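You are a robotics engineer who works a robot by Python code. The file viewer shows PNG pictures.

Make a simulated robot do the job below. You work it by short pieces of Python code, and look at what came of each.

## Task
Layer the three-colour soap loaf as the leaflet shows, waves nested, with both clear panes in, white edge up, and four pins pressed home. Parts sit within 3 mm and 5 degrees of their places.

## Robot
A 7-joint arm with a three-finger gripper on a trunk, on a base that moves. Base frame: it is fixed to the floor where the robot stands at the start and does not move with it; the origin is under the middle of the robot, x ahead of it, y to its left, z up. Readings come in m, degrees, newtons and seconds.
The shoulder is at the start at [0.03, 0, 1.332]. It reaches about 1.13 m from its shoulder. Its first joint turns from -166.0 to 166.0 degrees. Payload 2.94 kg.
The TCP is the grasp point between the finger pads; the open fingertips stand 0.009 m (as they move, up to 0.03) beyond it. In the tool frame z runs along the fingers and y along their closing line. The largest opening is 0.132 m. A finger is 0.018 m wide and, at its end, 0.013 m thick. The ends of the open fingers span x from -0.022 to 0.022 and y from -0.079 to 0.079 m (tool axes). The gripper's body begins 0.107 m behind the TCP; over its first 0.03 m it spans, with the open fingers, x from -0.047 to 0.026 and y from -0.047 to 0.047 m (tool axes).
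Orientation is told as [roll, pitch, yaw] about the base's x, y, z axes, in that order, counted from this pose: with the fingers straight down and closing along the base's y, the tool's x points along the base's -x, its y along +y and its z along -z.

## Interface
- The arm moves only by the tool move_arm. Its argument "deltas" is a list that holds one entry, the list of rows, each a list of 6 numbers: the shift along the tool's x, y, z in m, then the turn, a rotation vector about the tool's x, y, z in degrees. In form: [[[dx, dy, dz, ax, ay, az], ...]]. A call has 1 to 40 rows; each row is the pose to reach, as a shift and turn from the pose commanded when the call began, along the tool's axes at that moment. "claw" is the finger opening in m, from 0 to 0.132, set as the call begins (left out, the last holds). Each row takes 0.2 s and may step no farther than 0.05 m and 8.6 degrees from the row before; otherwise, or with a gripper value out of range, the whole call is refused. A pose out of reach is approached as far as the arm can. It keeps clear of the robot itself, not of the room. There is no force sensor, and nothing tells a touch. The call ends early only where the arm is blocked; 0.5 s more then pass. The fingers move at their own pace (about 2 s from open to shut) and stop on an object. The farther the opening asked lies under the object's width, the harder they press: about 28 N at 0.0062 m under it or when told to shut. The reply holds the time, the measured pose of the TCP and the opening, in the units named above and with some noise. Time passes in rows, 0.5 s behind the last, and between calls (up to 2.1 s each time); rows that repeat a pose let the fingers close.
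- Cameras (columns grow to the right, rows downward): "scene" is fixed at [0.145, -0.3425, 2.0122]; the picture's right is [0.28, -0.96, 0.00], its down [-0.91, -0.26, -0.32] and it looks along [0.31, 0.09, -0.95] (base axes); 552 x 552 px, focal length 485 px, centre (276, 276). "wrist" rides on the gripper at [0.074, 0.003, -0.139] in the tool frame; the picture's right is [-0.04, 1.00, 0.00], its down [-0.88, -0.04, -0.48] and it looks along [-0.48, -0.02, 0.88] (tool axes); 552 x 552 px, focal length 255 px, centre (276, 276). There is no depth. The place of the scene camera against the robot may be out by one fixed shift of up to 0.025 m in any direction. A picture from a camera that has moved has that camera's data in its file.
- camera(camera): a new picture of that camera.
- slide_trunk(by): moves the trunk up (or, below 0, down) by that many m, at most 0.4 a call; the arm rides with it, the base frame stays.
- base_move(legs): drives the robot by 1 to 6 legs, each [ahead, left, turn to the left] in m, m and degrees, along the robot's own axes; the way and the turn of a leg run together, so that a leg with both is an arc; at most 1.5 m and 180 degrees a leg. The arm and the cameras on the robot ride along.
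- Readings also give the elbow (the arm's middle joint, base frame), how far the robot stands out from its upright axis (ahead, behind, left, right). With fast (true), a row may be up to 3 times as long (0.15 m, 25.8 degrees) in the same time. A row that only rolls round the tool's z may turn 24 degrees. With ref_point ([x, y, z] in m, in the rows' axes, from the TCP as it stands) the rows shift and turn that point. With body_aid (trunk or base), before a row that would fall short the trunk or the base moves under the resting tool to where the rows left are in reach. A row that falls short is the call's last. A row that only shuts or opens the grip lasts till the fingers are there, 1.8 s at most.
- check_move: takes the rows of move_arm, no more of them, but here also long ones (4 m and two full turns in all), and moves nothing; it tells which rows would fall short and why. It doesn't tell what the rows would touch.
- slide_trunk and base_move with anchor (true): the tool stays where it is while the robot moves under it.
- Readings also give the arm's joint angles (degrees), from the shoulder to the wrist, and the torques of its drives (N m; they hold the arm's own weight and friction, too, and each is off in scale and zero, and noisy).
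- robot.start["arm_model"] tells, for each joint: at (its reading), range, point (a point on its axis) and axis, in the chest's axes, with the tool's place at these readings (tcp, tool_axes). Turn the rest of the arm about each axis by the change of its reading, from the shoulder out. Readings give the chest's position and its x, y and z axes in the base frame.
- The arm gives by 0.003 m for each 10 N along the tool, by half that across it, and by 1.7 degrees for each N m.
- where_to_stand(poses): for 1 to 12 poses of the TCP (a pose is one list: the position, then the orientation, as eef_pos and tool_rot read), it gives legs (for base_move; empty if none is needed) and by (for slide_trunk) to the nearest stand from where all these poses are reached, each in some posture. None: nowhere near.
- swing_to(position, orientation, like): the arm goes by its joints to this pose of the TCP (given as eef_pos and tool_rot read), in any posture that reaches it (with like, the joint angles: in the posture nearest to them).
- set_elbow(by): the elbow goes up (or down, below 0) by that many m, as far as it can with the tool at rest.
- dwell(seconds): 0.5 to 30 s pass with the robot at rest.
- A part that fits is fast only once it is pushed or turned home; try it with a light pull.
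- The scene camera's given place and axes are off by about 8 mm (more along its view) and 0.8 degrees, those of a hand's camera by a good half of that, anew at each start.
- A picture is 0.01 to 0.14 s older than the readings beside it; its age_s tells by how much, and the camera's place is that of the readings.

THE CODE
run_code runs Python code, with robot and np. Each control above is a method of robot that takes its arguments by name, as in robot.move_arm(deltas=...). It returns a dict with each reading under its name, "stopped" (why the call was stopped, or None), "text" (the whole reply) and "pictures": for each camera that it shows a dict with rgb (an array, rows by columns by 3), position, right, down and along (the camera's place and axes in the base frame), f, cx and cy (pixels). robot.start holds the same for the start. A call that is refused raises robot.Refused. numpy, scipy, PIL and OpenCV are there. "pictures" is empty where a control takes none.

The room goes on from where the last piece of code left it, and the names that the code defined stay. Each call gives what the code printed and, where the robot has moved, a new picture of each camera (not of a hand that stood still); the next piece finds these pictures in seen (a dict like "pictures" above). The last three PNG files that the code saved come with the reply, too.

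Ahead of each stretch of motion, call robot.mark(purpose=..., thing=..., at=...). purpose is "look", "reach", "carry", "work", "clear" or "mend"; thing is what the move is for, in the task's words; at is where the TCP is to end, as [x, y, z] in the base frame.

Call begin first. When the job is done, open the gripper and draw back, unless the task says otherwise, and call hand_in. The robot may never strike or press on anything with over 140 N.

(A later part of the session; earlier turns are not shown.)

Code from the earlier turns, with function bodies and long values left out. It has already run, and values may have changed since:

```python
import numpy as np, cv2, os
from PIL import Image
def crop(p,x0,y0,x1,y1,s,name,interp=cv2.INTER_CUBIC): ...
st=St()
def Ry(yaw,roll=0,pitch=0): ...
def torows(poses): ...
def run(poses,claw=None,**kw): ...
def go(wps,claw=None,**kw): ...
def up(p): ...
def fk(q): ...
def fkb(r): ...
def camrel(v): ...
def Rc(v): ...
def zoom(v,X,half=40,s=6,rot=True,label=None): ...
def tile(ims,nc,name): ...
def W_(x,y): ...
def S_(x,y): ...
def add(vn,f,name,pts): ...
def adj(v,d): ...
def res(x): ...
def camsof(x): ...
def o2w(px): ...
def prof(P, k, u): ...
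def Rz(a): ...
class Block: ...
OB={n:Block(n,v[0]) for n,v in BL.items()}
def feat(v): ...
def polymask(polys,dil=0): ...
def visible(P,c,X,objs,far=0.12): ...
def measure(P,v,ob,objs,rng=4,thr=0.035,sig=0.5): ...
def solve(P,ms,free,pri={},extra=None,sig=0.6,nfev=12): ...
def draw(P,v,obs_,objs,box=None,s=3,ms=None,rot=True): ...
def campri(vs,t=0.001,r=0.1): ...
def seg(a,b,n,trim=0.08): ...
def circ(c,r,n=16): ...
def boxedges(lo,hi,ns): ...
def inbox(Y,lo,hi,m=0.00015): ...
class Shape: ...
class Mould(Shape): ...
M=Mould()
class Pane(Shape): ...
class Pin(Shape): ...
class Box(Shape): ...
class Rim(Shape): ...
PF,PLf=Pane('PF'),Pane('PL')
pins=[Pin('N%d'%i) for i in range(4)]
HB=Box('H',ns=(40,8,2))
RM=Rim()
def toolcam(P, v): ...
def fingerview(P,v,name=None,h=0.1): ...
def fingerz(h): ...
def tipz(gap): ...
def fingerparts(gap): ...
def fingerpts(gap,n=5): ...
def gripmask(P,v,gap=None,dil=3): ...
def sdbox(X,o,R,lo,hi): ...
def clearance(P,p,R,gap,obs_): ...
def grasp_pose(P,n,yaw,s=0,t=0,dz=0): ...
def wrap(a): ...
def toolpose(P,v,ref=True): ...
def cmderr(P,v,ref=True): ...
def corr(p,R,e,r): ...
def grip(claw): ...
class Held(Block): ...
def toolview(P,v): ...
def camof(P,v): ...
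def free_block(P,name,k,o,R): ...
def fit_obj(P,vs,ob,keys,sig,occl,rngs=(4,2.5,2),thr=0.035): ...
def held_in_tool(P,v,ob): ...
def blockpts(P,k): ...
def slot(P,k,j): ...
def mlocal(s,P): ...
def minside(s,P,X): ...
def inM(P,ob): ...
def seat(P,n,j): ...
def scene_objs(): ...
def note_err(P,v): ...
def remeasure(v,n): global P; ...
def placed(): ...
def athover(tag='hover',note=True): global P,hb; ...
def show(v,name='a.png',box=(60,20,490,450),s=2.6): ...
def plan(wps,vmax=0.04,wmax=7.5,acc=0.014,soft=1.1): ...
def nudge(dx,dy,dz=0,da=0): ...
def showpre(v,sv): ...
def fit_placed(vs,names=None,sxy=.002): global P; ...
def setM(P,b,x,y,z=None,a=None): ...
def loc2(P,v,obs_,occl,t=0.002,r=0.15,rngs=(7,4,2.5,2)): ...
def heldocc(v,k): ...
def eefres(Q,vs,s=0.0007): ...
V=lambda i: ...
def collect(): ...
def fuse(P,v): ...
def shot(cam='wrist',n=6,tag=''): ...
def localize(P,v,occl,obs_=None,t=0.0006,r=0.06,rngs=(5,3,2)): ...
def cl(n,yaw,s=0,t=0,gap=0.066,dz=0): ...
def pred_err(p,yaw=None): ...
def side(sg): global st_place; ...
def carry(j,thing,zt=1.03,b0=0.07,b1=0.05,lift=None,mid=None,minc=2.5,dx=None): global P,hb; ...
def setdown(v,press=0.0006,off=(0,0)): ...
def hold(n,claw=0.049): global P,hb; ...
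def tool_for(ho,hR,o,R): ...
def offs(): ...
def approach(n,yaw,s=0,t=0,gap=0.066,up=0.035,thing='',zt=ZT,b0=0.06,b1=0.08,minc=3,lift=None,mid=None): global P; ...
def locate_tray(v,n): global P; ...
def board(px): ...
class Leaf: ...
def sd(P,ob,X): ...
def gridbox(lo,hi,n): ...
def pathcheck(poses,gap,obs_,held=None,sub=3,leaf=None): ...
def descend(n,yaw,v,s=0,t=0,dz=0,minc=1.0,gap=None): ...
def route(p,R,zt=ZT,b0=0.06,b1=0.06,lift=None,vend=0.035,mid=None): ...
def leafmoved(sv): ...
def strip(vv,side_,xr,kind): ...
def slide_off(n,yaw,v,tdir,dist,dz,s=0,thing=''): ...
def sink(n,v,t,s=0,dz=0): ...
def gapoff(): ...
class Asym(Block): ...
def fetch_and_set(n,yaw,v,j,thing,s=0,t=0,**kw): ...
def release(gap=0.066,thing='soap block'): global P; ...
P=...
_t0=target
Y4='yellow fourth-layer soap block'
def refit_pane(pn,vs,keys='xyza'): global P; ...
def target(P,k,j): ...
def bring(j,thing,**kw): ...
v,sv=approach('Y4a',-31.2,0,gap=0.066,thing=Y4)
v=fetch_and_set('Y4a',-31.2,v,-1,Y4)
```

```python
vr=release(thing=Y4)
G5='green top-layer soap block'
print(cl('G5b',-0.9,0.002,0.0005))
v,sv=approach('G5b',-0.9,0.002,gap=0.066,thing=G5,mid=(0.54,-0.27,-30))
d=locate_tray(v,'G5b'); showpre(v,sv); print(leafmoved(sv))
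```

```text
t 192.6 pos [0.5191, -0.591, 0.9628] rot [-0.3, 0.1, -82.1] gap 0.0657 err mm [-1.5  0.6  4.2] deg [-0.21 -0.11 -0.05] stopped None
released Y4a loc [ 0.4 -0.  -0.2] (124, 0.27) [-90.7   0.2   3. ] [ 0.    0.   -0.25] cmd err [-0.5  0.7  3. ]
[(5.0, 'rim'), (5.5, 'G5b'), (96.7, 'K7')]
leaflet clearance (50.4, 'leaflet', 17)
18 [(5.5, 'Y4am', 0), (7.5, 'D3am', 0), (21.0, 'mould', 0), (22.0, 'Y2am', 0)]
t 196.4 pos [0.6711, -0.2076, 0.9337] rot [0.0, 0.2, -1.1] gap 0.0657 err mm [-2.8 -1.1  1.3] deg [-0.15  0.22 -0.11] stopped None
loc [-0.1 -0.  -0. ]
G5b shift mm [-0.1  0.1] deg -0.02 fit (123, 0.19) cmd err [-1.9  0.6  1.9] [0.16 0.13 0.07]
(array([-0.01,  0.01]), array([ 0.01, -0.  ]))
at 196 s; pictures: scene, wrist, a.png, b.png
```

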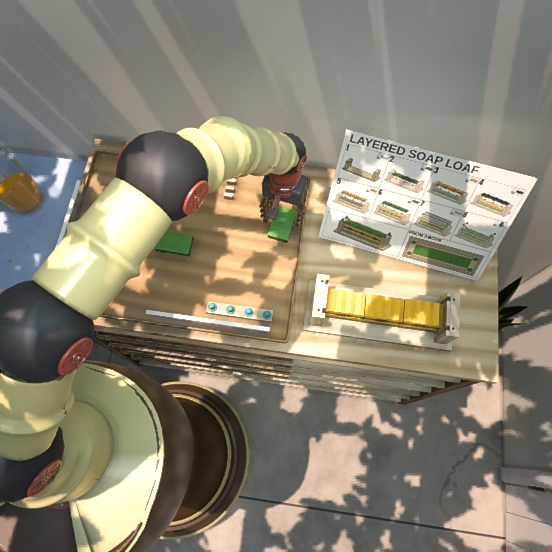

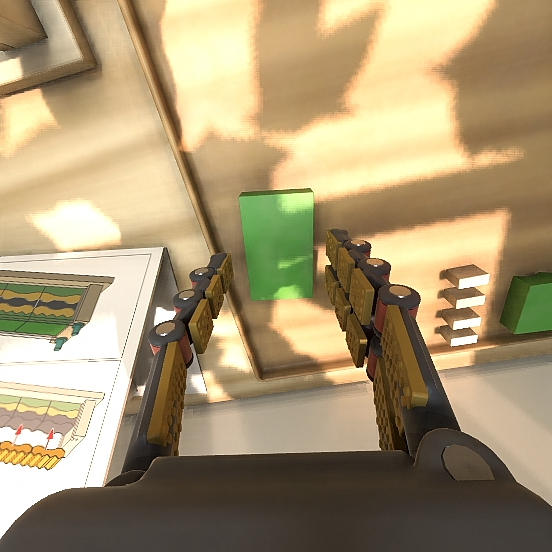

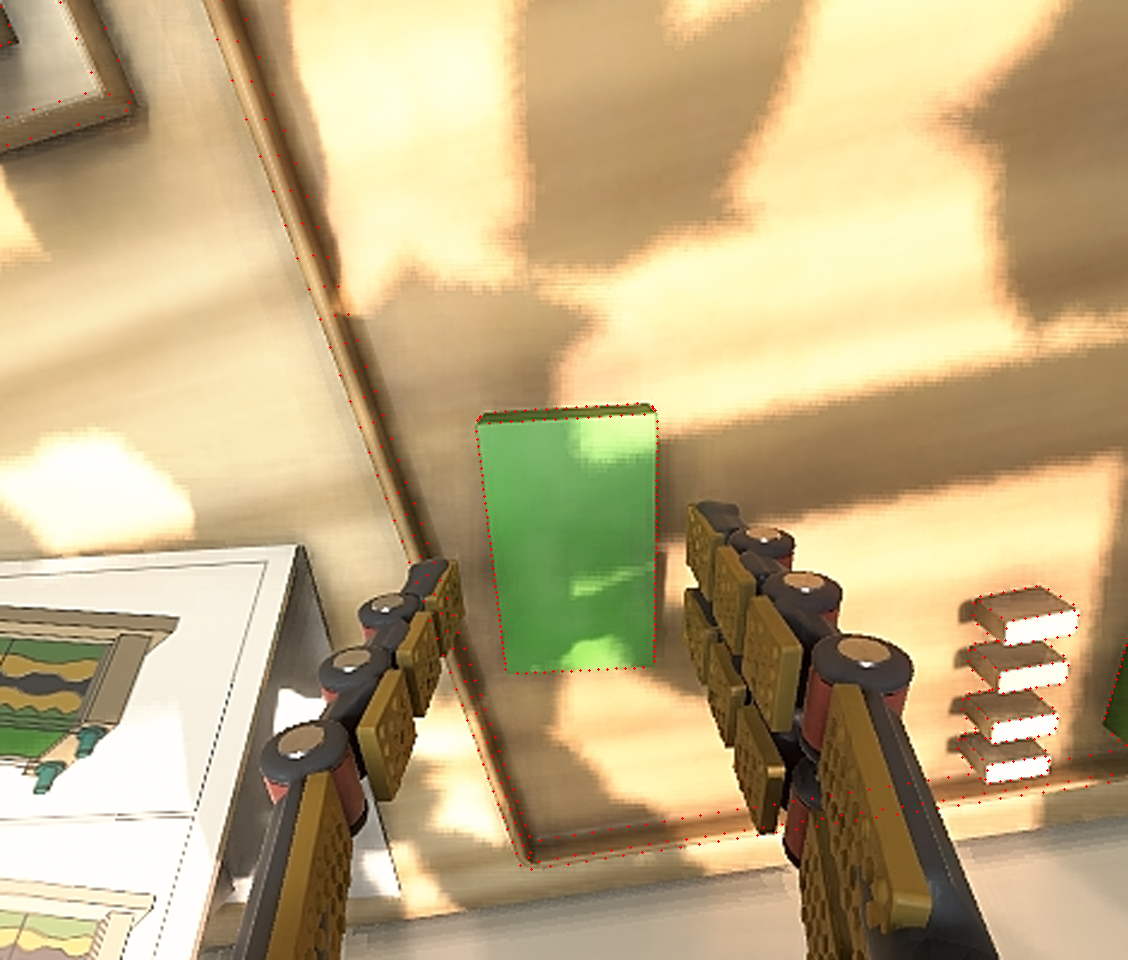

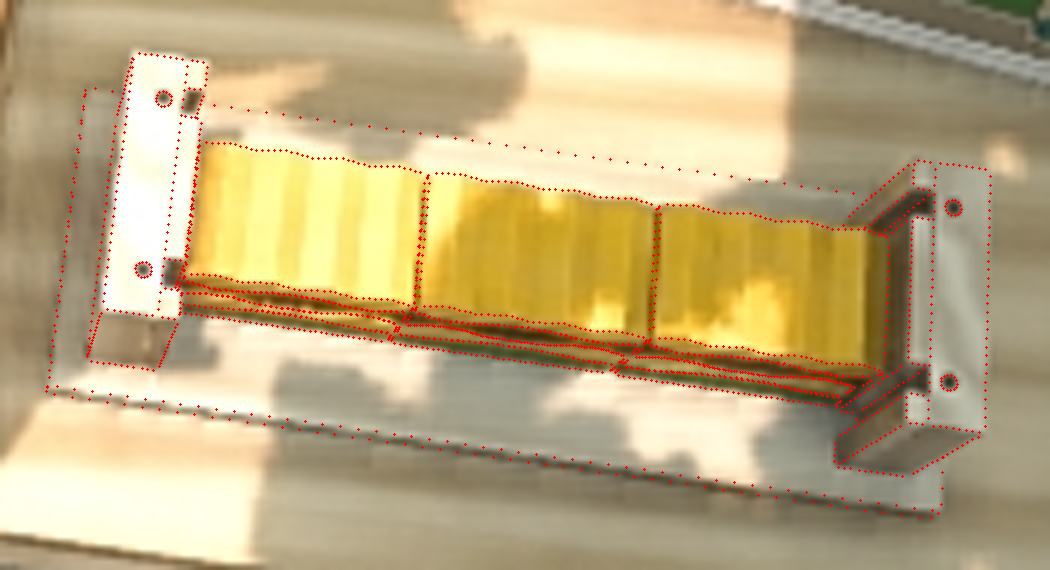

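```python
v=fetch_and_set('G5b',-0.9,v,1,G5,s=0.002,t=0.001,lift=(-0.015,0.003))
```

```text
[(5.0, 'G5b'), (5.7, 'rim'), (96.1, 'K7')]
t 197.9 pos [0.6724, -0.2054, 0.9002] rot [-0.2, 0.0, -1.0] gap 0.0657 err mm [-1.5 -0.1  1.9] deg [-0.15  0.1  -0.01] stopped None
off target mm [ 0.3 -0.7  0.6]
t 199.4 pos [0.672, -0.2047, 0.9008] rot [-0.2, 0.1, -1.0] gap 0.0537 err mm [-1.9  0.6  2.5] deg [-0.14  0.2  -0.01] stopped None
held (86, 0.17) [-2.  -0.6 35. ] [ 0.1  -0.04  0.15] moved [0.8 0.3 0.1] err [-1.1  0.4  2.3]
leaflet clearance (53.3, 'leaflet', 0)
19 [(6.9, 'mould', 16), (10.4, 'Y4cm', 18), (10.5, 'Y4bm', 18), (11.6, 'rim', 0)]
t 203.6 pos [0.494, -0.4129, 0.9867] rot [-0.2, -0.1, -82.0] gap 0.0537 err mm [-2.3  1.2  0. ] deg [-0.15  0.07  0.07] stopped None
hover loc [ 0.5 -0.4  0.4] fit (85, 0.19) slip [ 0.  0. -0.] [-0.01  0.01  0.01]
 in mould [85.4     0.1    14.6334] [0.02 0.25 0.14] cmd err [-1.6  0.8  1.5] [-0.3  -0.13  0.16] [-26.4, -27.05, -13.39]
t 204.5 pos [0.4952, -0.4087, 0.9763] rot [-0.2, -0.1, -81.9] gap 0.0537 err mm [-0.2  0.8  2.2] deg [-0.3   0.06  0.25] stopped None
set loc [-0.3  0.1 -0.3] fit (67, 0.22) slip [ 0.  0. -0.] [-0.    0.   -0.02]
 in mould [90.     -0.5     3.3334] [0.08 0.21 0.19] cmd err [-0.7  0.7  2.7] [-0.41 -0.08  0.26] [-26.55, -26.52, -12.55]
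OFF [-0.1 -0.5  0.3] [0.08 0.21 0.19]
at 205 s; pictures: scene, wrist, b.png
```

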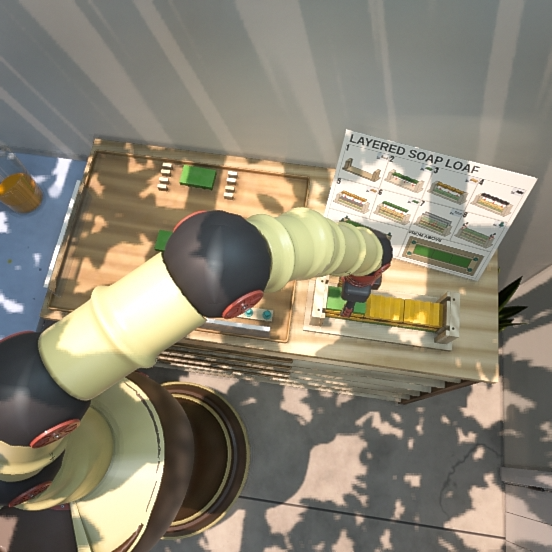

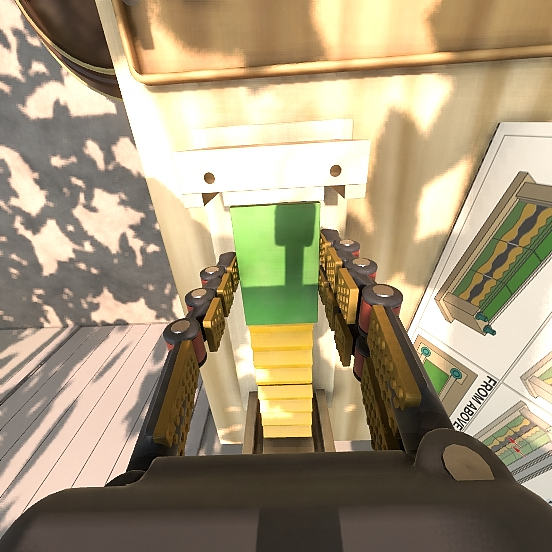

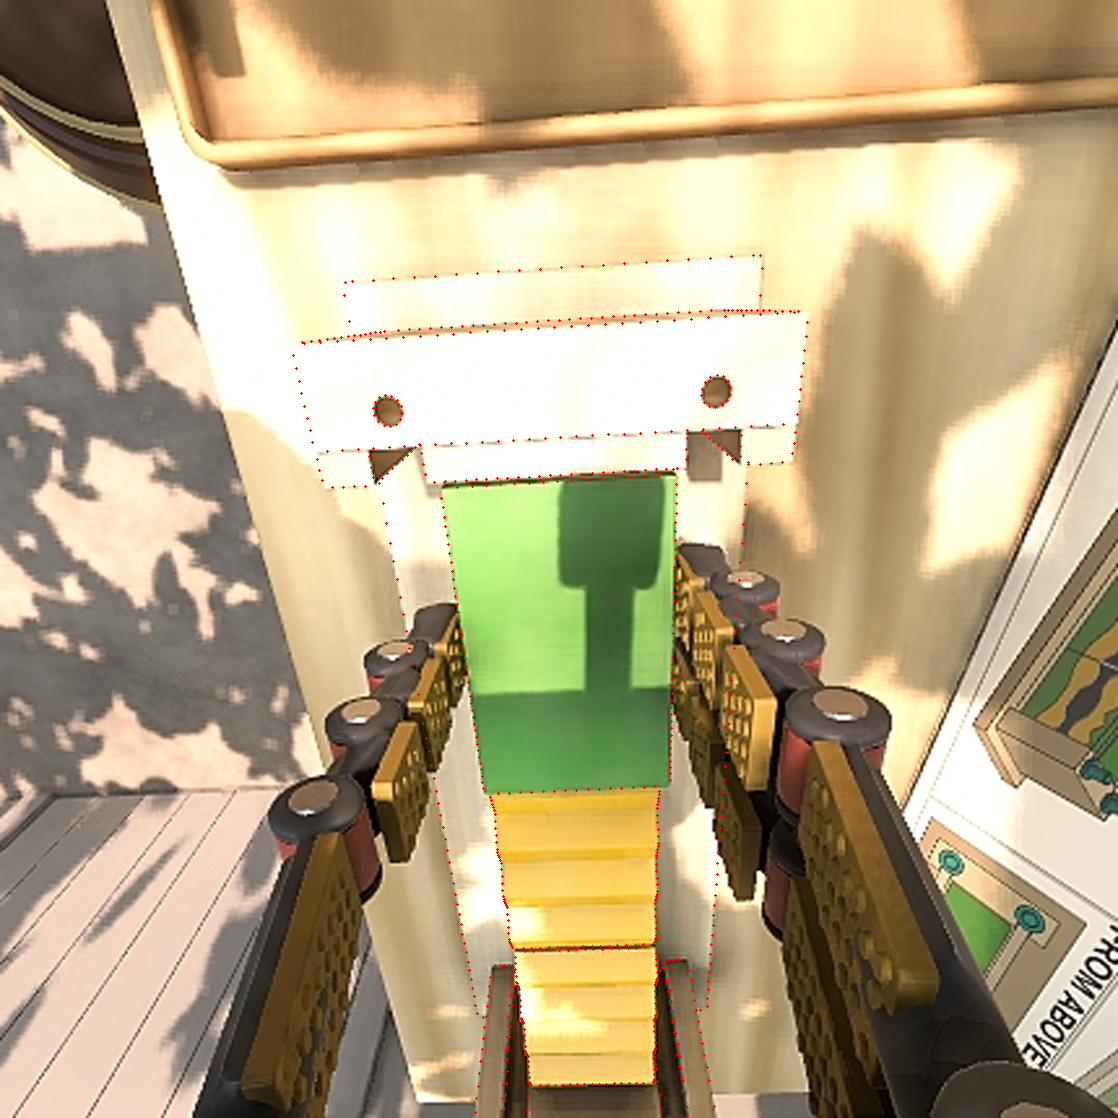

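```python
vr=release(thing=G5)
v,sv=approach('G5a',-84.3,0,gap=0.062,thing=G5,up=0.04,zt=1.03)
d=locate_tray(v,'G5a'); showpre(v,sv); print(leafmoved(sv))
print(cl('G5a',-84.3,0,0,0.062,0.0078))
o,R=OB['G5a'].frame(P); print(np.round(sd(P,RM,np.array([[a,b*P['W']/2,0.003] for a in(-0.022,0.022) for b in(-1,1)])@R.T+o)*1000,1))
```

```text
t 205.5 pos [0.4927, -0.4091, 0.9763] rot [-0.2, -0.1, -81.9] gap 0.0658 err mm [-2.7  0.4  2.2] deg [-0.3   0.06  0.25] stopped None
released G5b loc [ 0.8 -0.5 -0.7] (110, 0.24) [90.1 -0.5  3.4] [0.   0.   0.13] cmd err [-0.8  0.5  1.8]
leaflet clearance (109.8, 'leaflet', 6)
19 [(5.6, 'G5bm', 1), (6.7, 'Y4cm', 0), (20.3, 'D3cm', 0), (20.3, 'mould', 1)]
t 210.5 pos [0.7442, 0.0507, 0.9392] rot [-0.2, -0.2, -84.0] gap 0.0624 err mm [-0.1  0.5  1.2] deg [-0.4   0.02  0.27] stopped None
loc [-0.7  0.  -0.3]
G5a shift mm [-0.1 -0. ] deg -0.06 fit (123, 0.19) cmd err [0.2 0.5 1.3] [-0.39 -0.1   0.25]
(array([0.  , 0.01]), array([ 0.02, -0.  ]))
[(1.0, 'rim'), (4.0, 'G5a'), (56.2, 'K0')]
[14.9 68.7 12.9 66.8]
at 211 s; pictures: scene, wrist, a.png, b.png
```

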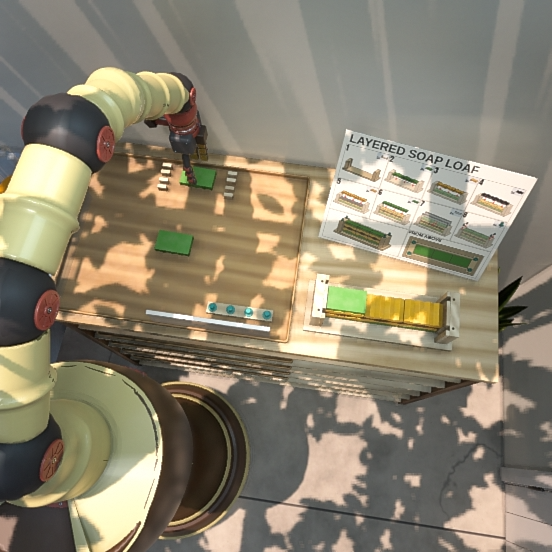

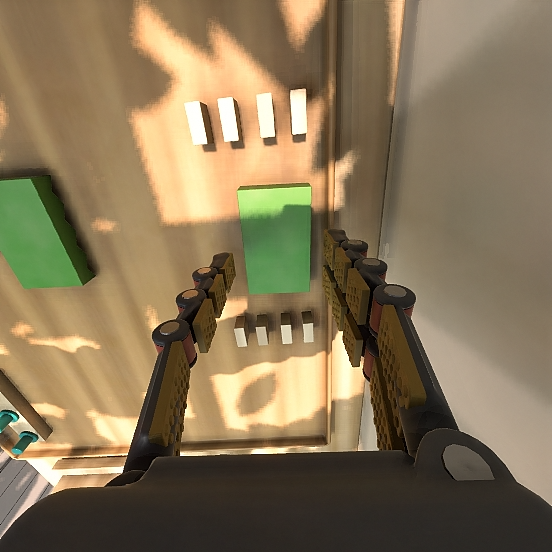

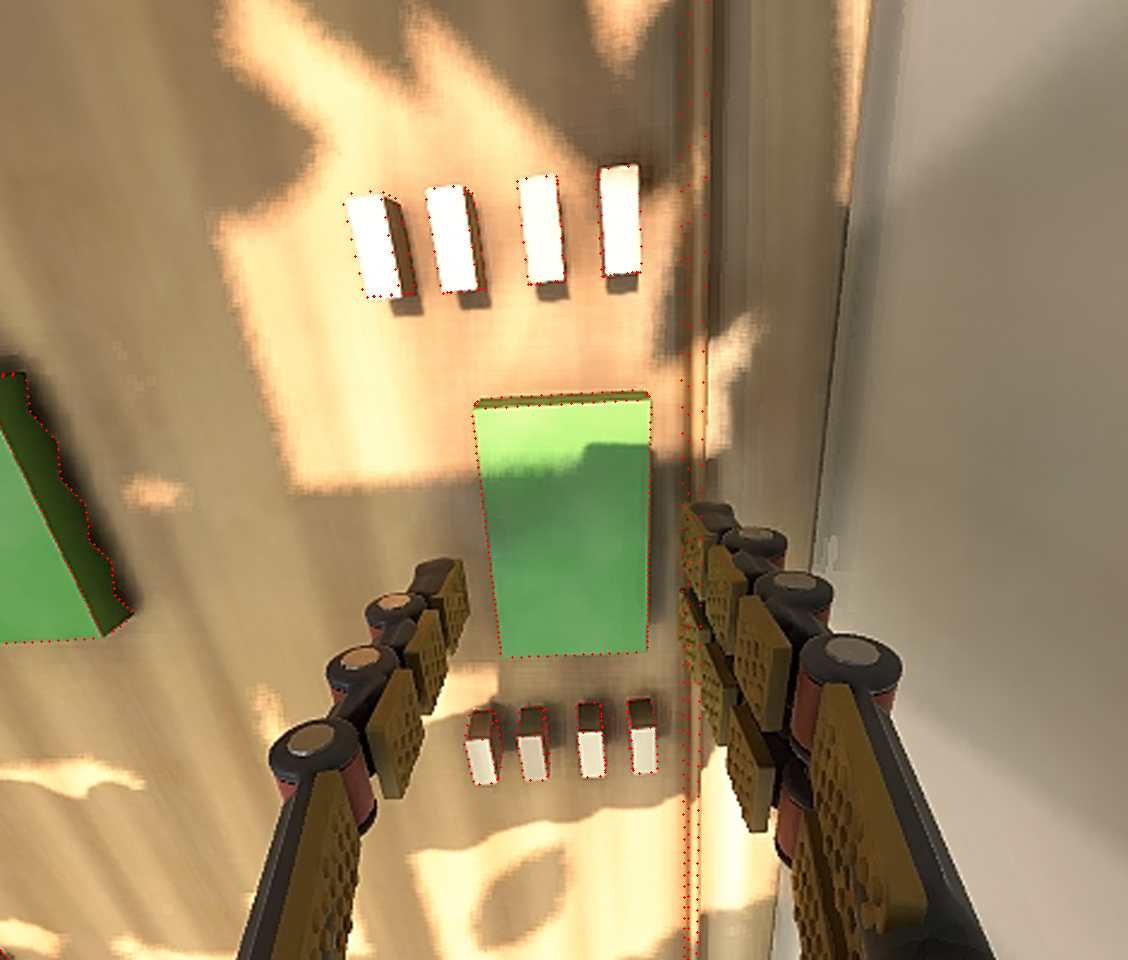

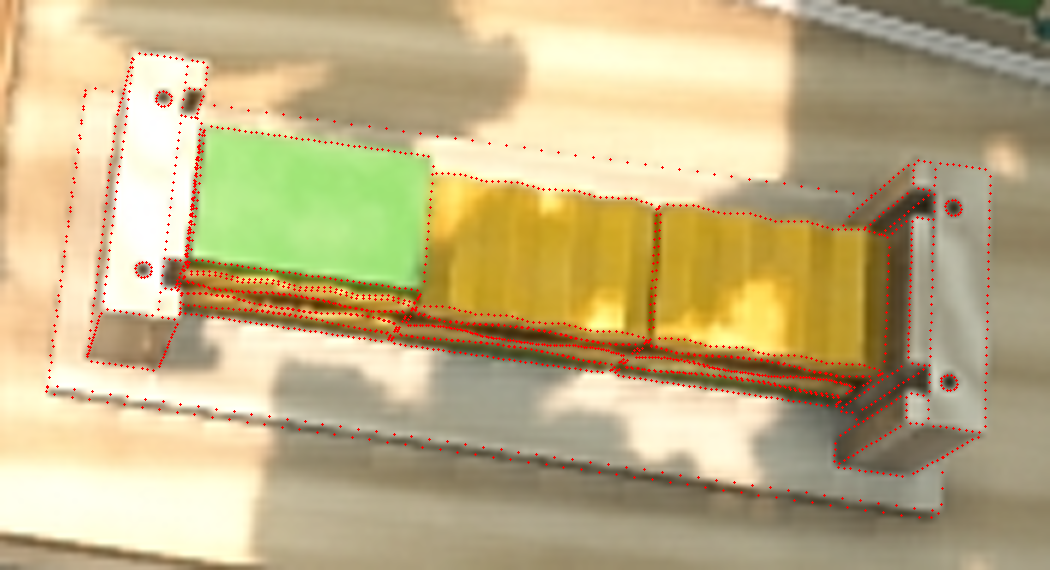

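```python
st.thing=G5
v=slide_off('G5a',-84.3,v,-1,0.006,0.0078,thing=G5)
Image.fromarray(draw(P,v,scene_objs(),scene_objs(),(130,130,410,400),4,rot=False)).save('a.png')
print(cl('G5a',np.degrees(P['G5aa'])-180,0,-0.0025,0.062))
```

```text
[(1.0, 'rim'), (56.3, 'K0'), (56.4, 'K4')] [(6.0, 'rim'), (55.6, 'K0'), (56.5, 'K4')]
t 212.1 pos [0.7322, 0.0499, 0.9073] rot [0.0, -0.2, -84.6] gap 0.0624 err mm [-0.5  0.   0.8] deg [-0.38 -0.18  0.02] stopped None
off target mm [-0.3 -0.7 -0.1]
loc [-0.6  0.6 -0.1]
G5a shift mm [-0.7  0.2] deg -0.16 fit (101, 0.19) cmd err [-0.5  1.   1. ] [-0.42 -0.22  0.12]
[(1.5, 'G5a'), (5.0, 'rim'), (55.0, 'K0')]
at 212 s; pictures: scene, wrist, a.png
```

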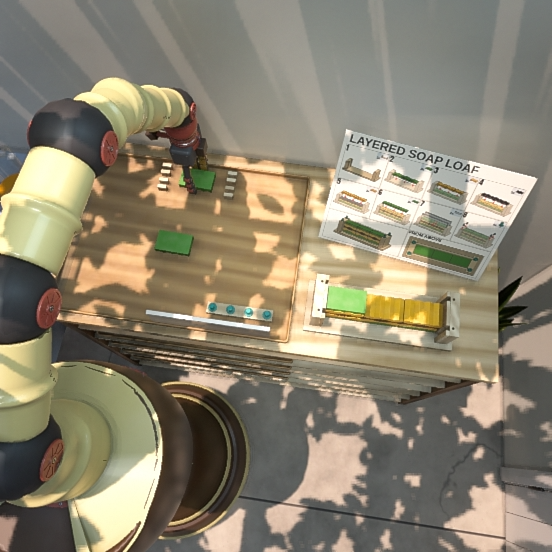

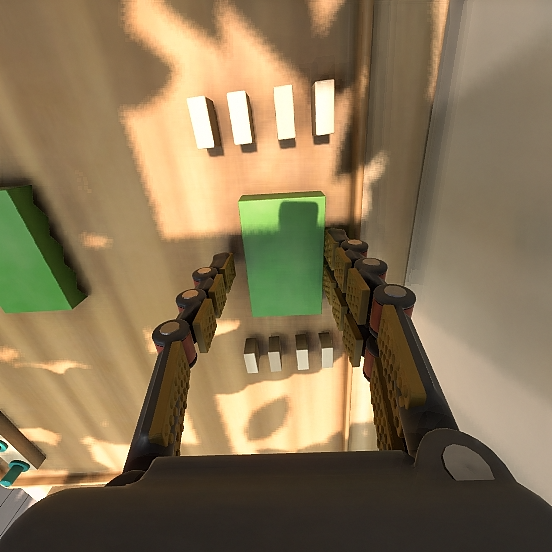

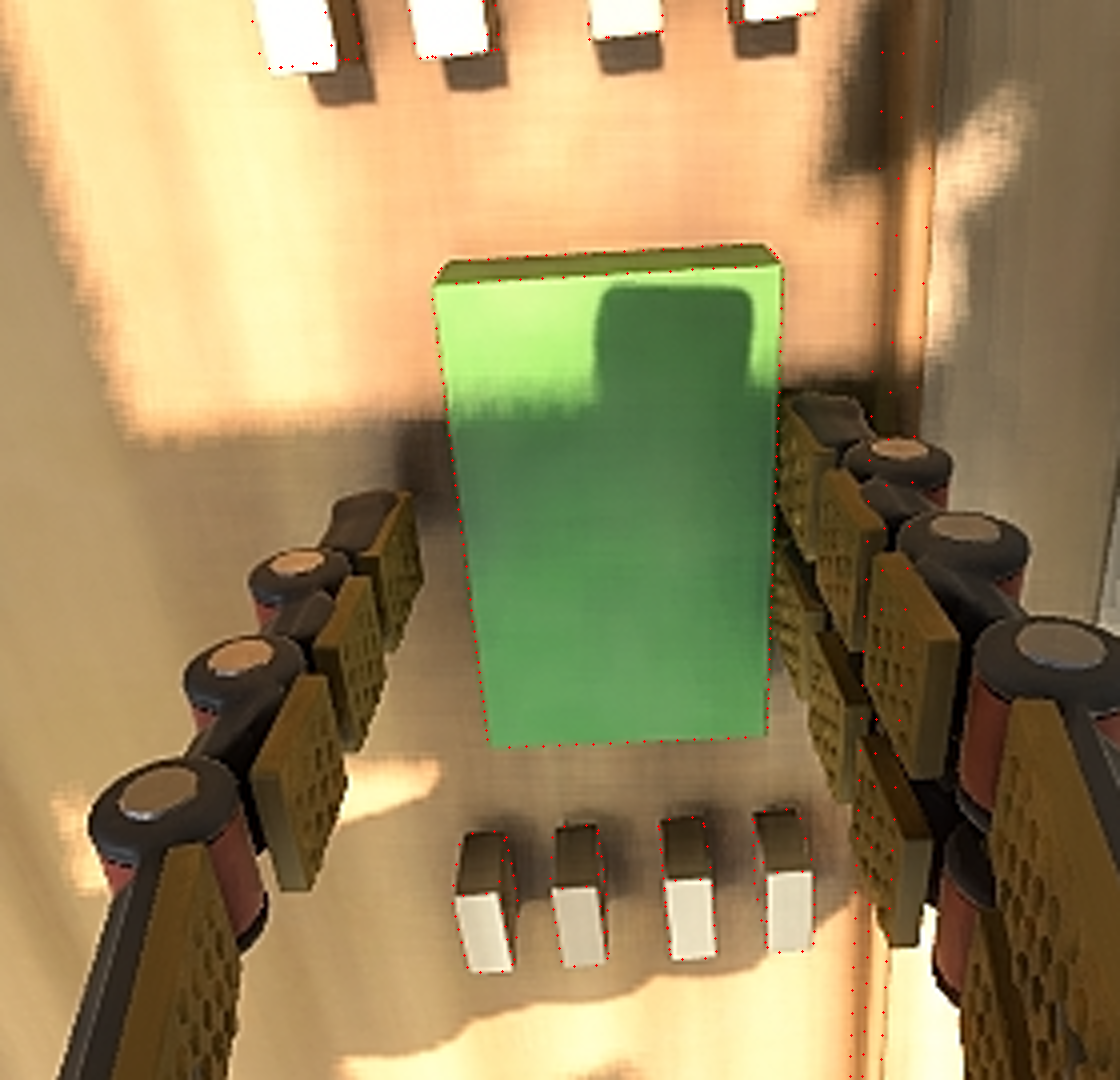

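```python
sink('G5a',v,-0.002)
hold('G5a')
v=bring(0,G5,lift=(-0.01,0),mid=(0.56,-0.25,-83))
```

```text
t 213.1 pos [0.7328, 0.0486, 0.8988] rot [-0.1, -0.2, -84.6] gap 0.0624 err mm [-1.6 -1.4  0.2] deg [-0.39 -0.08  0.02] stopped None
off target mm [-1.  -2.4 -0.8]
t 214.5 pos [0.7323, 0.0502, 0.8985] rot [-0.3, -0.3, -84.6] gap 0.0536 err mm [-2.1  0.2 -0.1] deg [-0.51  0.11  0.02] stopped None
held (82, 0.2) [ 1.2 -0.6 33.5] [-0.01 -0.04  0.09] moved [-2.8  0.7  0.1] err [-0.6  0.9  0.4]
leaflet clearance (128.6, 'leaflet', 11)
22 [(5.3, 'G5bm', 19), (8.9, 'rim', 0), (10.8, 'Y4bm', 21), (11.4, 'Y4am', 21)]
t 219.9 pos [0.5081, -0.5063, 0.9869] rot [-0.3, -0.3, -81.9] gap 0.0536 err mm [-0.8 -0.6  1.7] deg [-0.26  0.02  0.15] stopped None
hover loc [-0.1  0.3 -0.2] fit (83, 0.19) slip [-0.   0.1  0.2] [0.01 0.02 0.02]
 in mould [-4.2    -0.8    15.1334] [-0.03  0.01  0.12] cmd err [-0.4  0.6  2. ] [-0.29 -0.2   0.22] [-29.21, -28.48, -14.98]
t 221.0 pos [0.5064, -0.5015, 0.9744] rot [-0.3, -0.2, -81.9] gap 0.0536 err mm [-1.1  0.4  1.7] deg [-0.22  0.03  0.2 ] stopped None
set loc [0.5 0.3 0.1] fit (66, 0.18) slip [0.  0.1 0.1] [0.01 0.04 0.03]
 in mould [0.1    0.     3.8334] [-0.02 -0.09  0.09] cmd err [-0.4  0.8  3.2] [-0.26 -0.19  0.25] [-27.96, -27.29, -13.63]
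OFF [0.3 0.  0.3] [-0.02 -0.09  0.09]
at 221 s; pictures: scene, wrist, b.png
```

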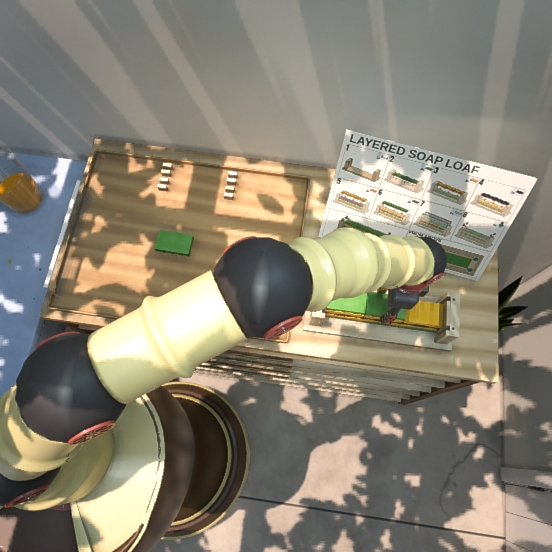

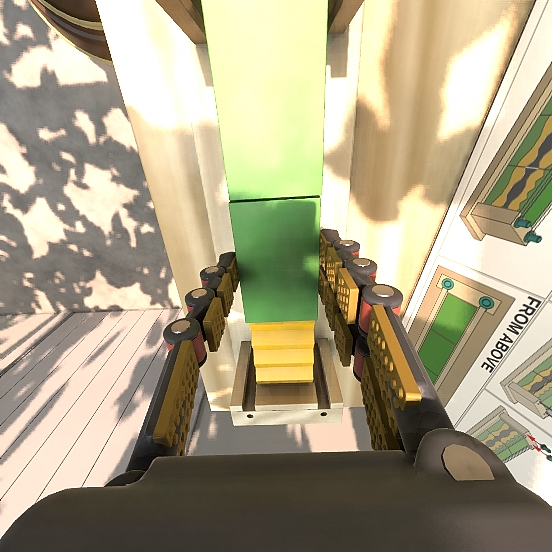

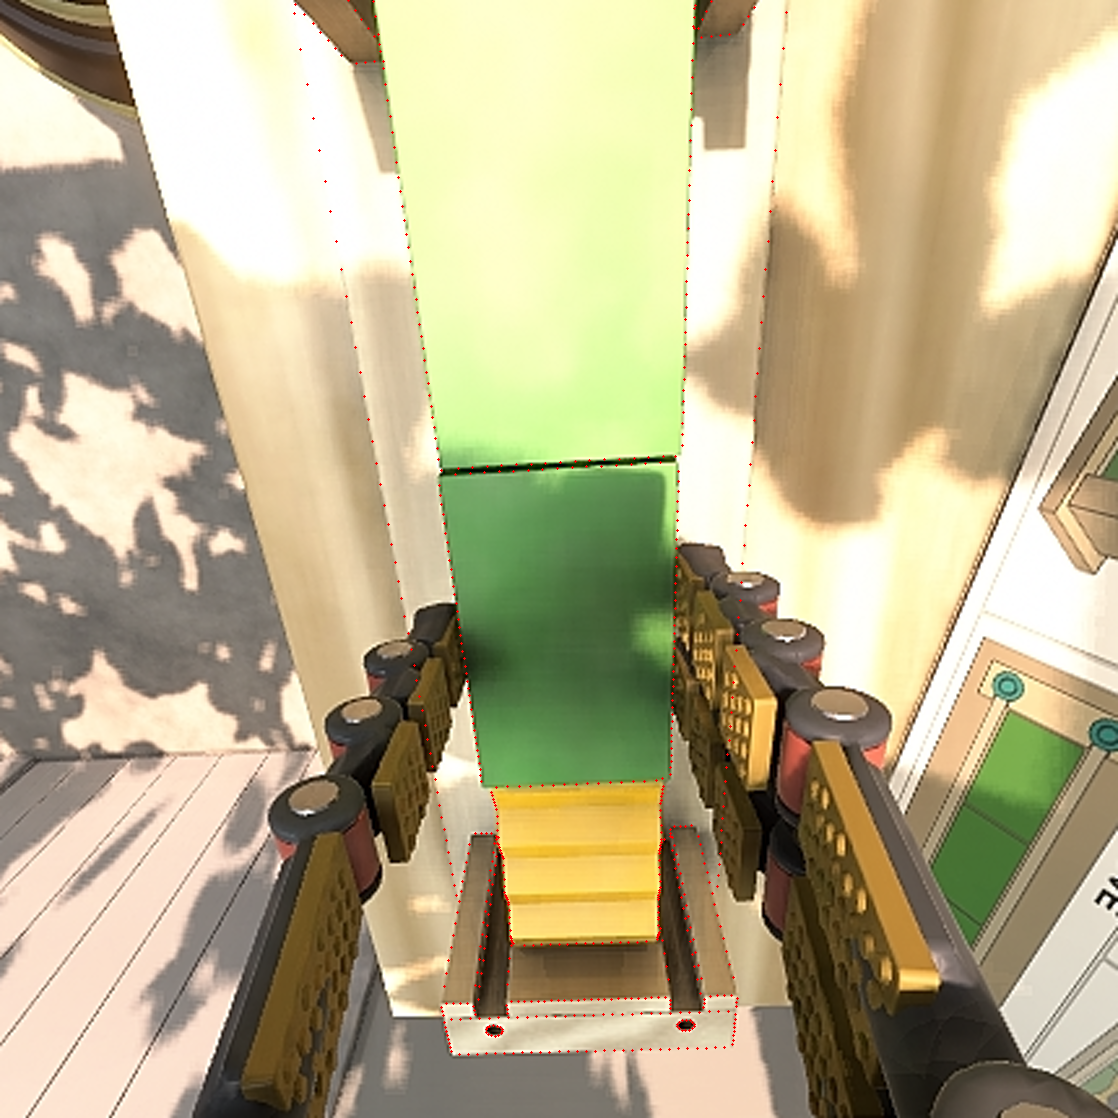

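```python
vr=release(thing=G5)
v,sv=approach('G5c',-83.8,0,gap=0.066,thing=G5,zt=1.03)
d=locate_tray(v,'G5c'); showpre(v,sv); print(leafmoved(sv))
assert np.abs(d[:2]).max()<0.002 and fit_obj.q[0]>100 and fit_obj.q[1]<0.35
Image.open('b.png').save('c.png')
v=fetch_and_set('G5c',-83.8,v,-1,G5)
```

```text
t 222.0 pos [0.5051, -0.5015, 0.9754] rot [-0.4, -0.1, -81.9] gap 0.0656 err mm [-2.4  0.4  2.7] deg [-0.13  0.14  0.2 ] stopped None
released G5a loc [ 0.4  0.5 -0.5] (109, 0.19) [-0.1  0.2  3.4] [0.   0.   0.07] cmd err [-1.   1.   2.3]
leaflet clearance (137.9, 'leaflet', 0)
20 [(5.9, 'G5am', 1), (6.8, 'Y4bm', 0), (19.1, 'D3bm', 0), (23.1, 'G5c', 19)]
t 227.1 pos [0.5425, 0.0456, 0.9329] rot [0.0, 0.1, -84.1] gap 0.0656 err mm [-1.9 -0.6 -0.5] deg [-0.23 -0.22 -0.27] stopped None
loc [-0.5  0.4  0.1]
G5c shift mm [-0.  0.] deg -0.1 fit (123, 0.21) cmd err [-1.1 -0.2  0.6] [-0.24 -0.34 -0.1 ]
(array([-0.,  0.]), array([0., 0.]))
[(6.0, 'G5c'), (100.8, 'K3'), (121.1, 'K2')]
t 228.3 pos [0.5427, 0.0474, 0.9005] rot [-0.1, 0.0, -84.1] gap 0.0656 err mm [-1.7  0.6  1. ] deg [-0.29 -0.2  -0.34] stopped None
off target mm [-0.6  0.5  0.9]
t 229.8 pos [0.544, 0.0466, 0.9019] rot [-0.2, 0.0, -84.1] gap 0.054 err mm [-0.4 -0.2  2.4] deg [-0.3  -0.1  -0.34] stopped None
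held (85, 0.23) [-0.5 -0.6 34.3] [ 0.06 -0.05  0.08] moved [ 0.7 -0.2  0.4] err [0.1 0.5 0.6]
leaflet clearance (143.2, 'leaflet', 21)
22 [(6.9, 'mould', 21), (9.4, 'G5am', 21), (25.9, 'Y4am', 21), (27.0, 'Y4bm', 21)]
t 235.4 pos [0.5191, -0.5862, 1.0038] rot [-0.2, 0.3, -82.5] gap 0.054 err mm [-1.   0.6  2.9] deg [ 0.17  0.01 -0.24] stopped None
hover loc [ 0.5 -0.4 -0.3] fit (85, 0.31) slip [-0. -0. -0.] [-0.02  0.02  0.05]
 in mould [-87.5      0.1     31.0334] [-0.09 -0.41 -0.33] cmd err [-0.8  0.4  2.9] [ 0.15 -0.16 -0.13] [-31.27, -30.32, -16.72]
t 236.6 pos [0.5192, -0.5893, 0.9769] rot [-0.2, -0.1, -82.0] gap 0.054 err mm [-1.1  0.4  4.1] deg [-0.   -0.05  0.04] stopped None
set loc [-0.3  0.  -0. ] fit (70, 0.2) slip [-0.  -0.  -0.1] [-0.   -0.05  0.06]
 in mould [-91.2      0.4      3.9334] [-0.09  0.05  0.11] cmd err [-0.9 -0.2  3.8] [-0.   -0.24  0.1 ] [-31.18, -29.7, -16.17]
OFF [-0.7  0.4  0.3] [-0.09  0.05  0.11]
at 237 s; pictures: scene, wrist, a.png, c.png, b.png
```

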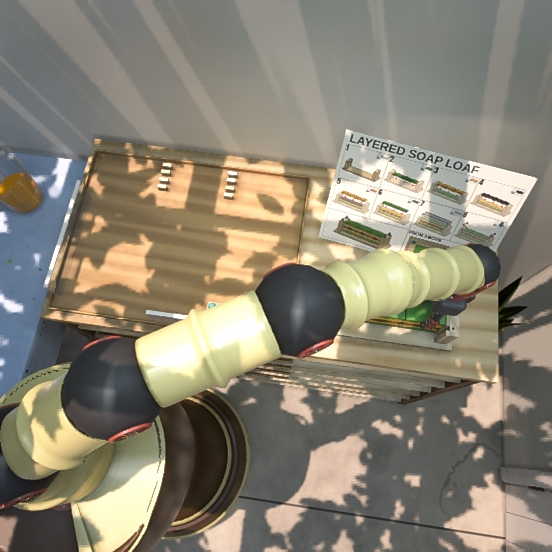

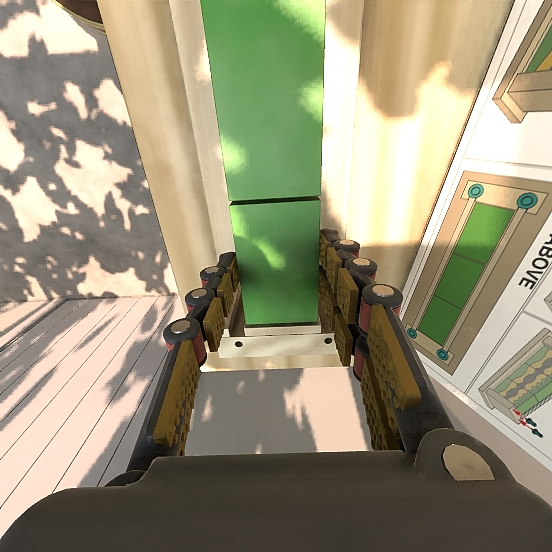

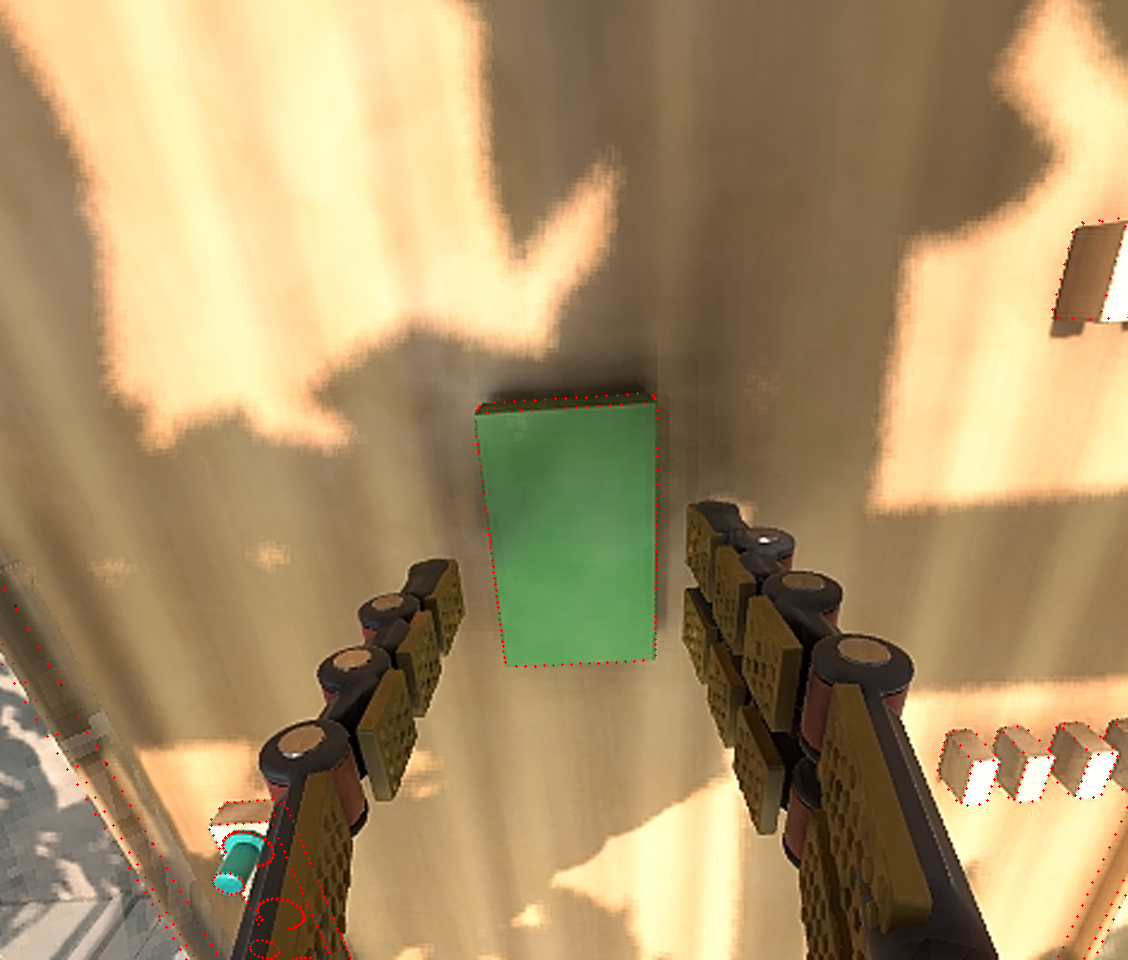

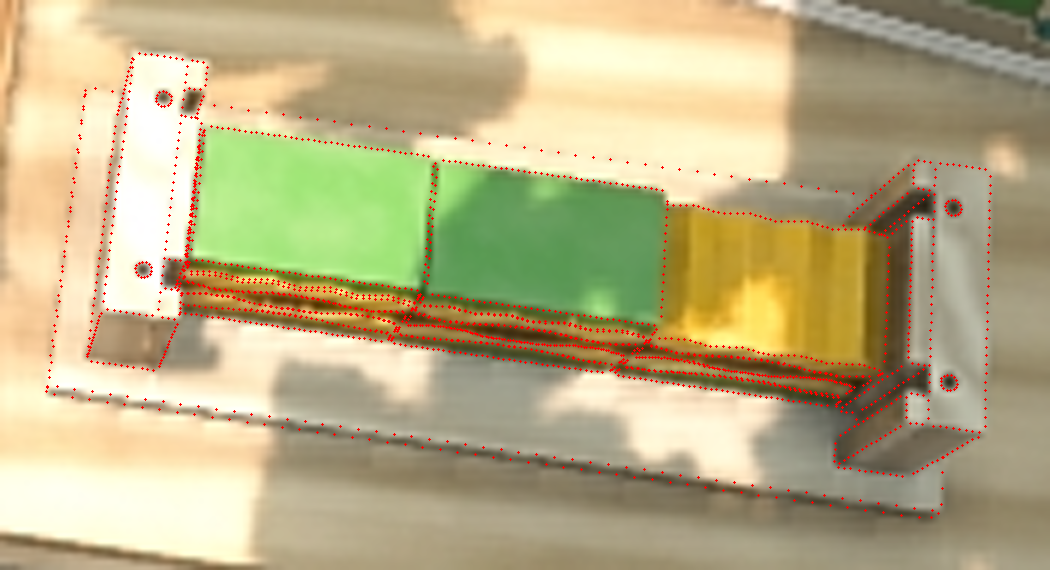

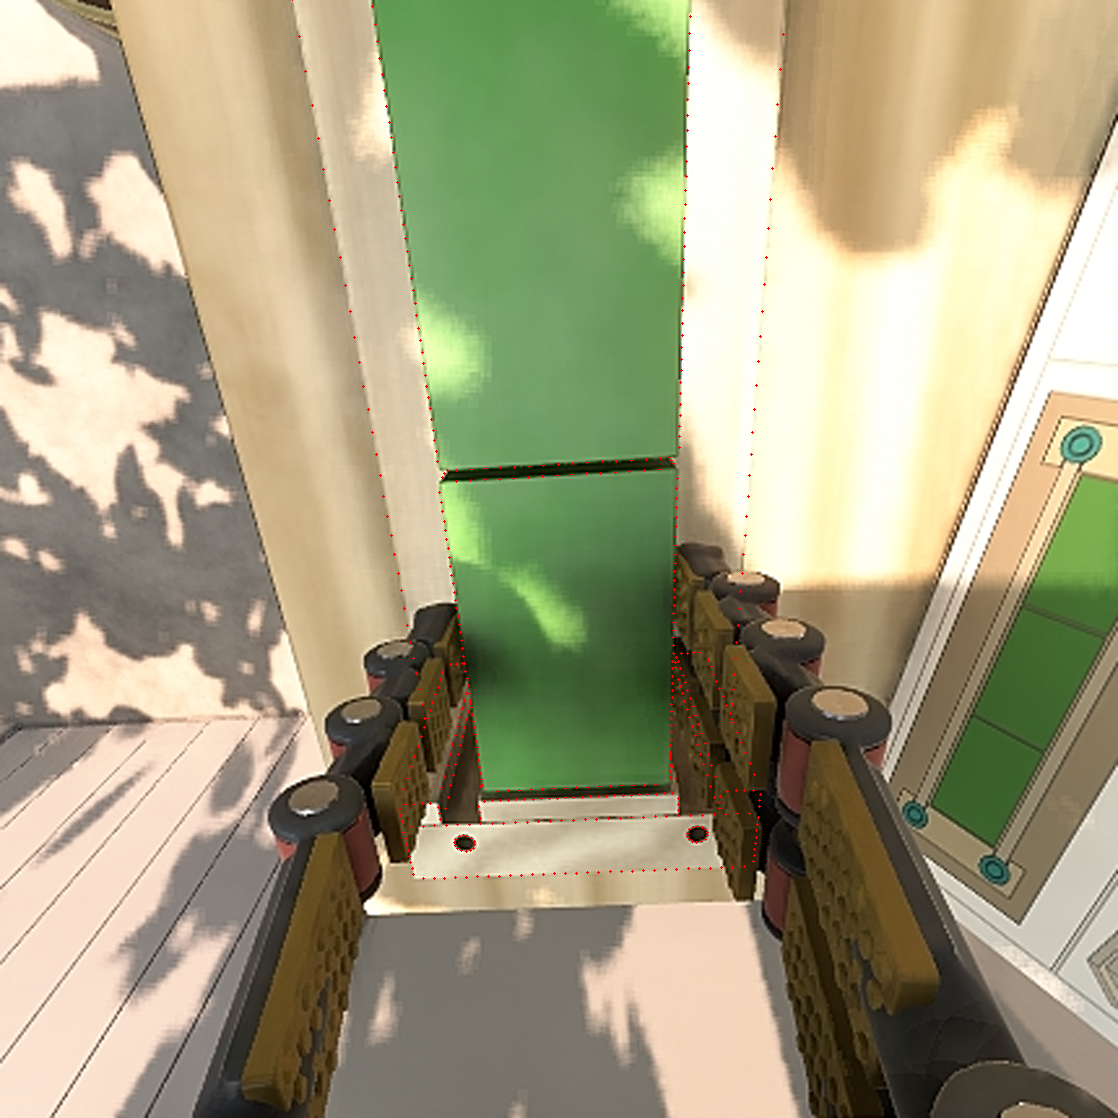

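```python
vr=release(thing=G5)
for b in sorted(placed(),key=lambda b:(b.k,-b.j)): print(b.name,*inM(P,b))
DP_=0.009
def pane_grasp(pn,yaw):
    o,R=pn.frame(P); a=np.degrees(P[pn.name+'a']); yaw=a+180*round((yaw-a)/180)
    return o+[0,0,tipz(0.0095)-DP_],Ry(yaw)
def approach_pane(pn,yaw,up=0.06,gap=0.032,mid=None,b0=0.05):
    g,R=pane_grasp(pn,yaw); p,Rc_=corr(g+[0,0,up],R,*pred_err(g,yaw))
    pl=route(p,Rc_,p[2]+0.02,b0,0.05,None,mid=mid); ck=pathcheck(pl,st.claw,scene_objs()); ck2=pathcheck(pl[3:],gap,[x for x in scene_objs() if not isinstance(x,Block)]); print(len(pl),ck,ck2)
    t_=robot.check_move(deltas=[torows(pl)])['text']; assert t_.startswith('every'),t_
    return pl,g
pl,g=approach_pane(PF,-82)
print(np.array([p for p,R in pl[:6]])-st.p)
```

```text
t 237.7 pos [0.5195, -0.5914, 0.9743] rot [-0.3, -0.2, -82.1] gap 0.0655 err mm [-0.8 -1.7  1.5] deg [-0.12  0.04 -0.06] stopped None
released G5c loc [-0.3  0.3  0.1] (111, 0.2) [-90.8   0.5   3.5] [ 0.    0.   -0.05] cmd err [-1.1 -0.5  2.5]
G1am [90.2 -0.5  0. ] [ 0.    0.   -0.15]
G1cm [ 0.3 -0.2  0. ] [0.   0.   0.13]
G1bm [-90.6   0.2   0. ] [ 0.   0.  -0.2]
Y2cm [90.6  0.  15.7] [ 0.    0.   -0.02]
Y2bm [ 0.4 -0.  15.4] [ 0.    0.   -0.09]
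Y2am [-89.7  -0.2  15.3] [0.   0.   0.42]
D3cm [90.3  0.1 31.6] [ 0.    0.   -0.11]
D3bm [-0.2  0.3 31.9] [0.   0.   0.13]
D3am [-90.9   0.   32. ] [ 0.    0.   -0.05]
Y4cm [90.   0.6 53.5] [0.   0.   0.02]
Y4bm [-0.3  0.5 54. ] [ 0.    0.   -0.17]
Y4am [-90.7   0.2  54. ] [ 0.    0.   -0.25]
G5bm [90.1 -0.5 63.8] [0.   0.   0.13]
G5am [-0.1  0.2 63.8] [0.   0.   0.07]
G5cm [-90.8   0.5  63.9] [ 0.    0.   -0.05]
leaflet clearance (126.0, 'leaflet', 0)
leaflet clearance (155.6, 'leaflet', 0)
18 [(5.2, 'G5cm', 0), (7.0, 'Y4am', 0), (19.4, 'D3am', 0), (24.4, 'mould', 0)] [(41.4, 'mould', 0), (50.4, 'PF', 14), (101.1, 'N0', 14), (102.8, 'N1', 14)]
[[ 0.      0.      0.0082]
 [-0.      0.0001  0.0291]
 [-0.0034  0.0102  0.0602]
 [-0.016   0.0474  0.0746]
 [-0.0299  0.0889  0.0746]
 [-0.0439  0.1303  0.0746]]
at 238 s; pictures: scene, wrist
```

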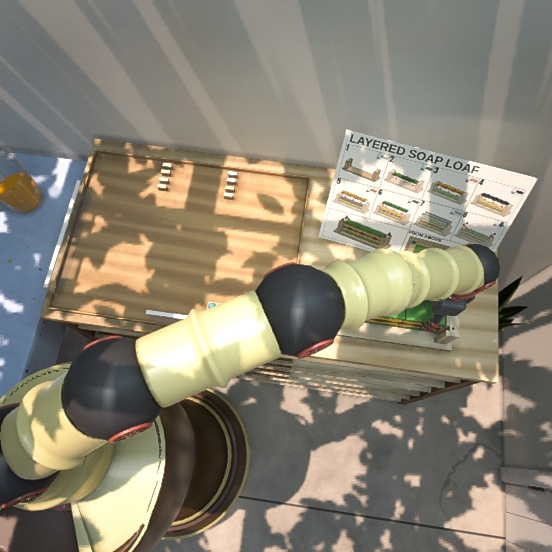

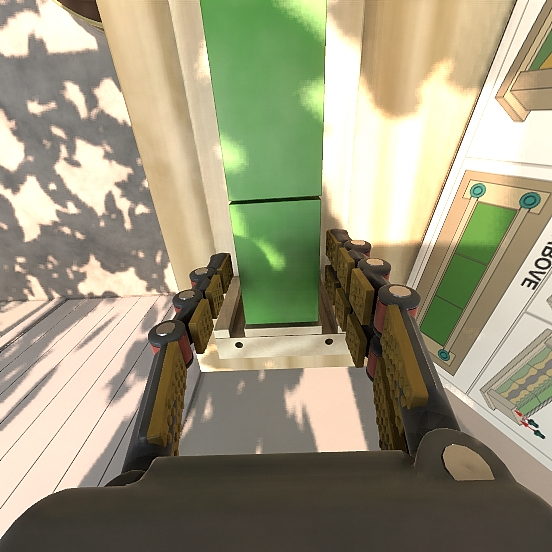

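```python
robot.mark(purpose='reach',thing='clear pane',at=[float(x) for x in g])
run(pl)
vPF=shot('wrist',8,'pre PF'); vPF['mask']=gripmask(P,vPF); sv=shot('scene',3,'pre PF')
P=localize(P,vPF,scene_objs(),pins+[HB,M],rngs=(4,2.5)); print(localize.d,note_err(P,vPF))
Image.fromarray(draw(P,vPF,scene_objs(),scene_objs(),(120,0,552,460),2.6,rot=False)).save('a.png')
crop(vPF,230,0,310,60,10,'b.png'); crop(vPF,240,340,480,460,5,'c.png')
```

```text
t 242.1 pos [0.3594, -0.1177, 1.0273] rot [0.0, -0.3, -82.1] gap 0.0655 err mm [-1.8 -0.2 -0. ] deg [-0.41 -0.13 -0.11] stopped None
[0.5 0.3 0. ] (array([-0.0008,  0.001 ,  0.0009]), array([-0.0054, -0.0048, -0.0017]))
at 242 s; pictures: scene, wrist, a.png, b.png, c.png
```

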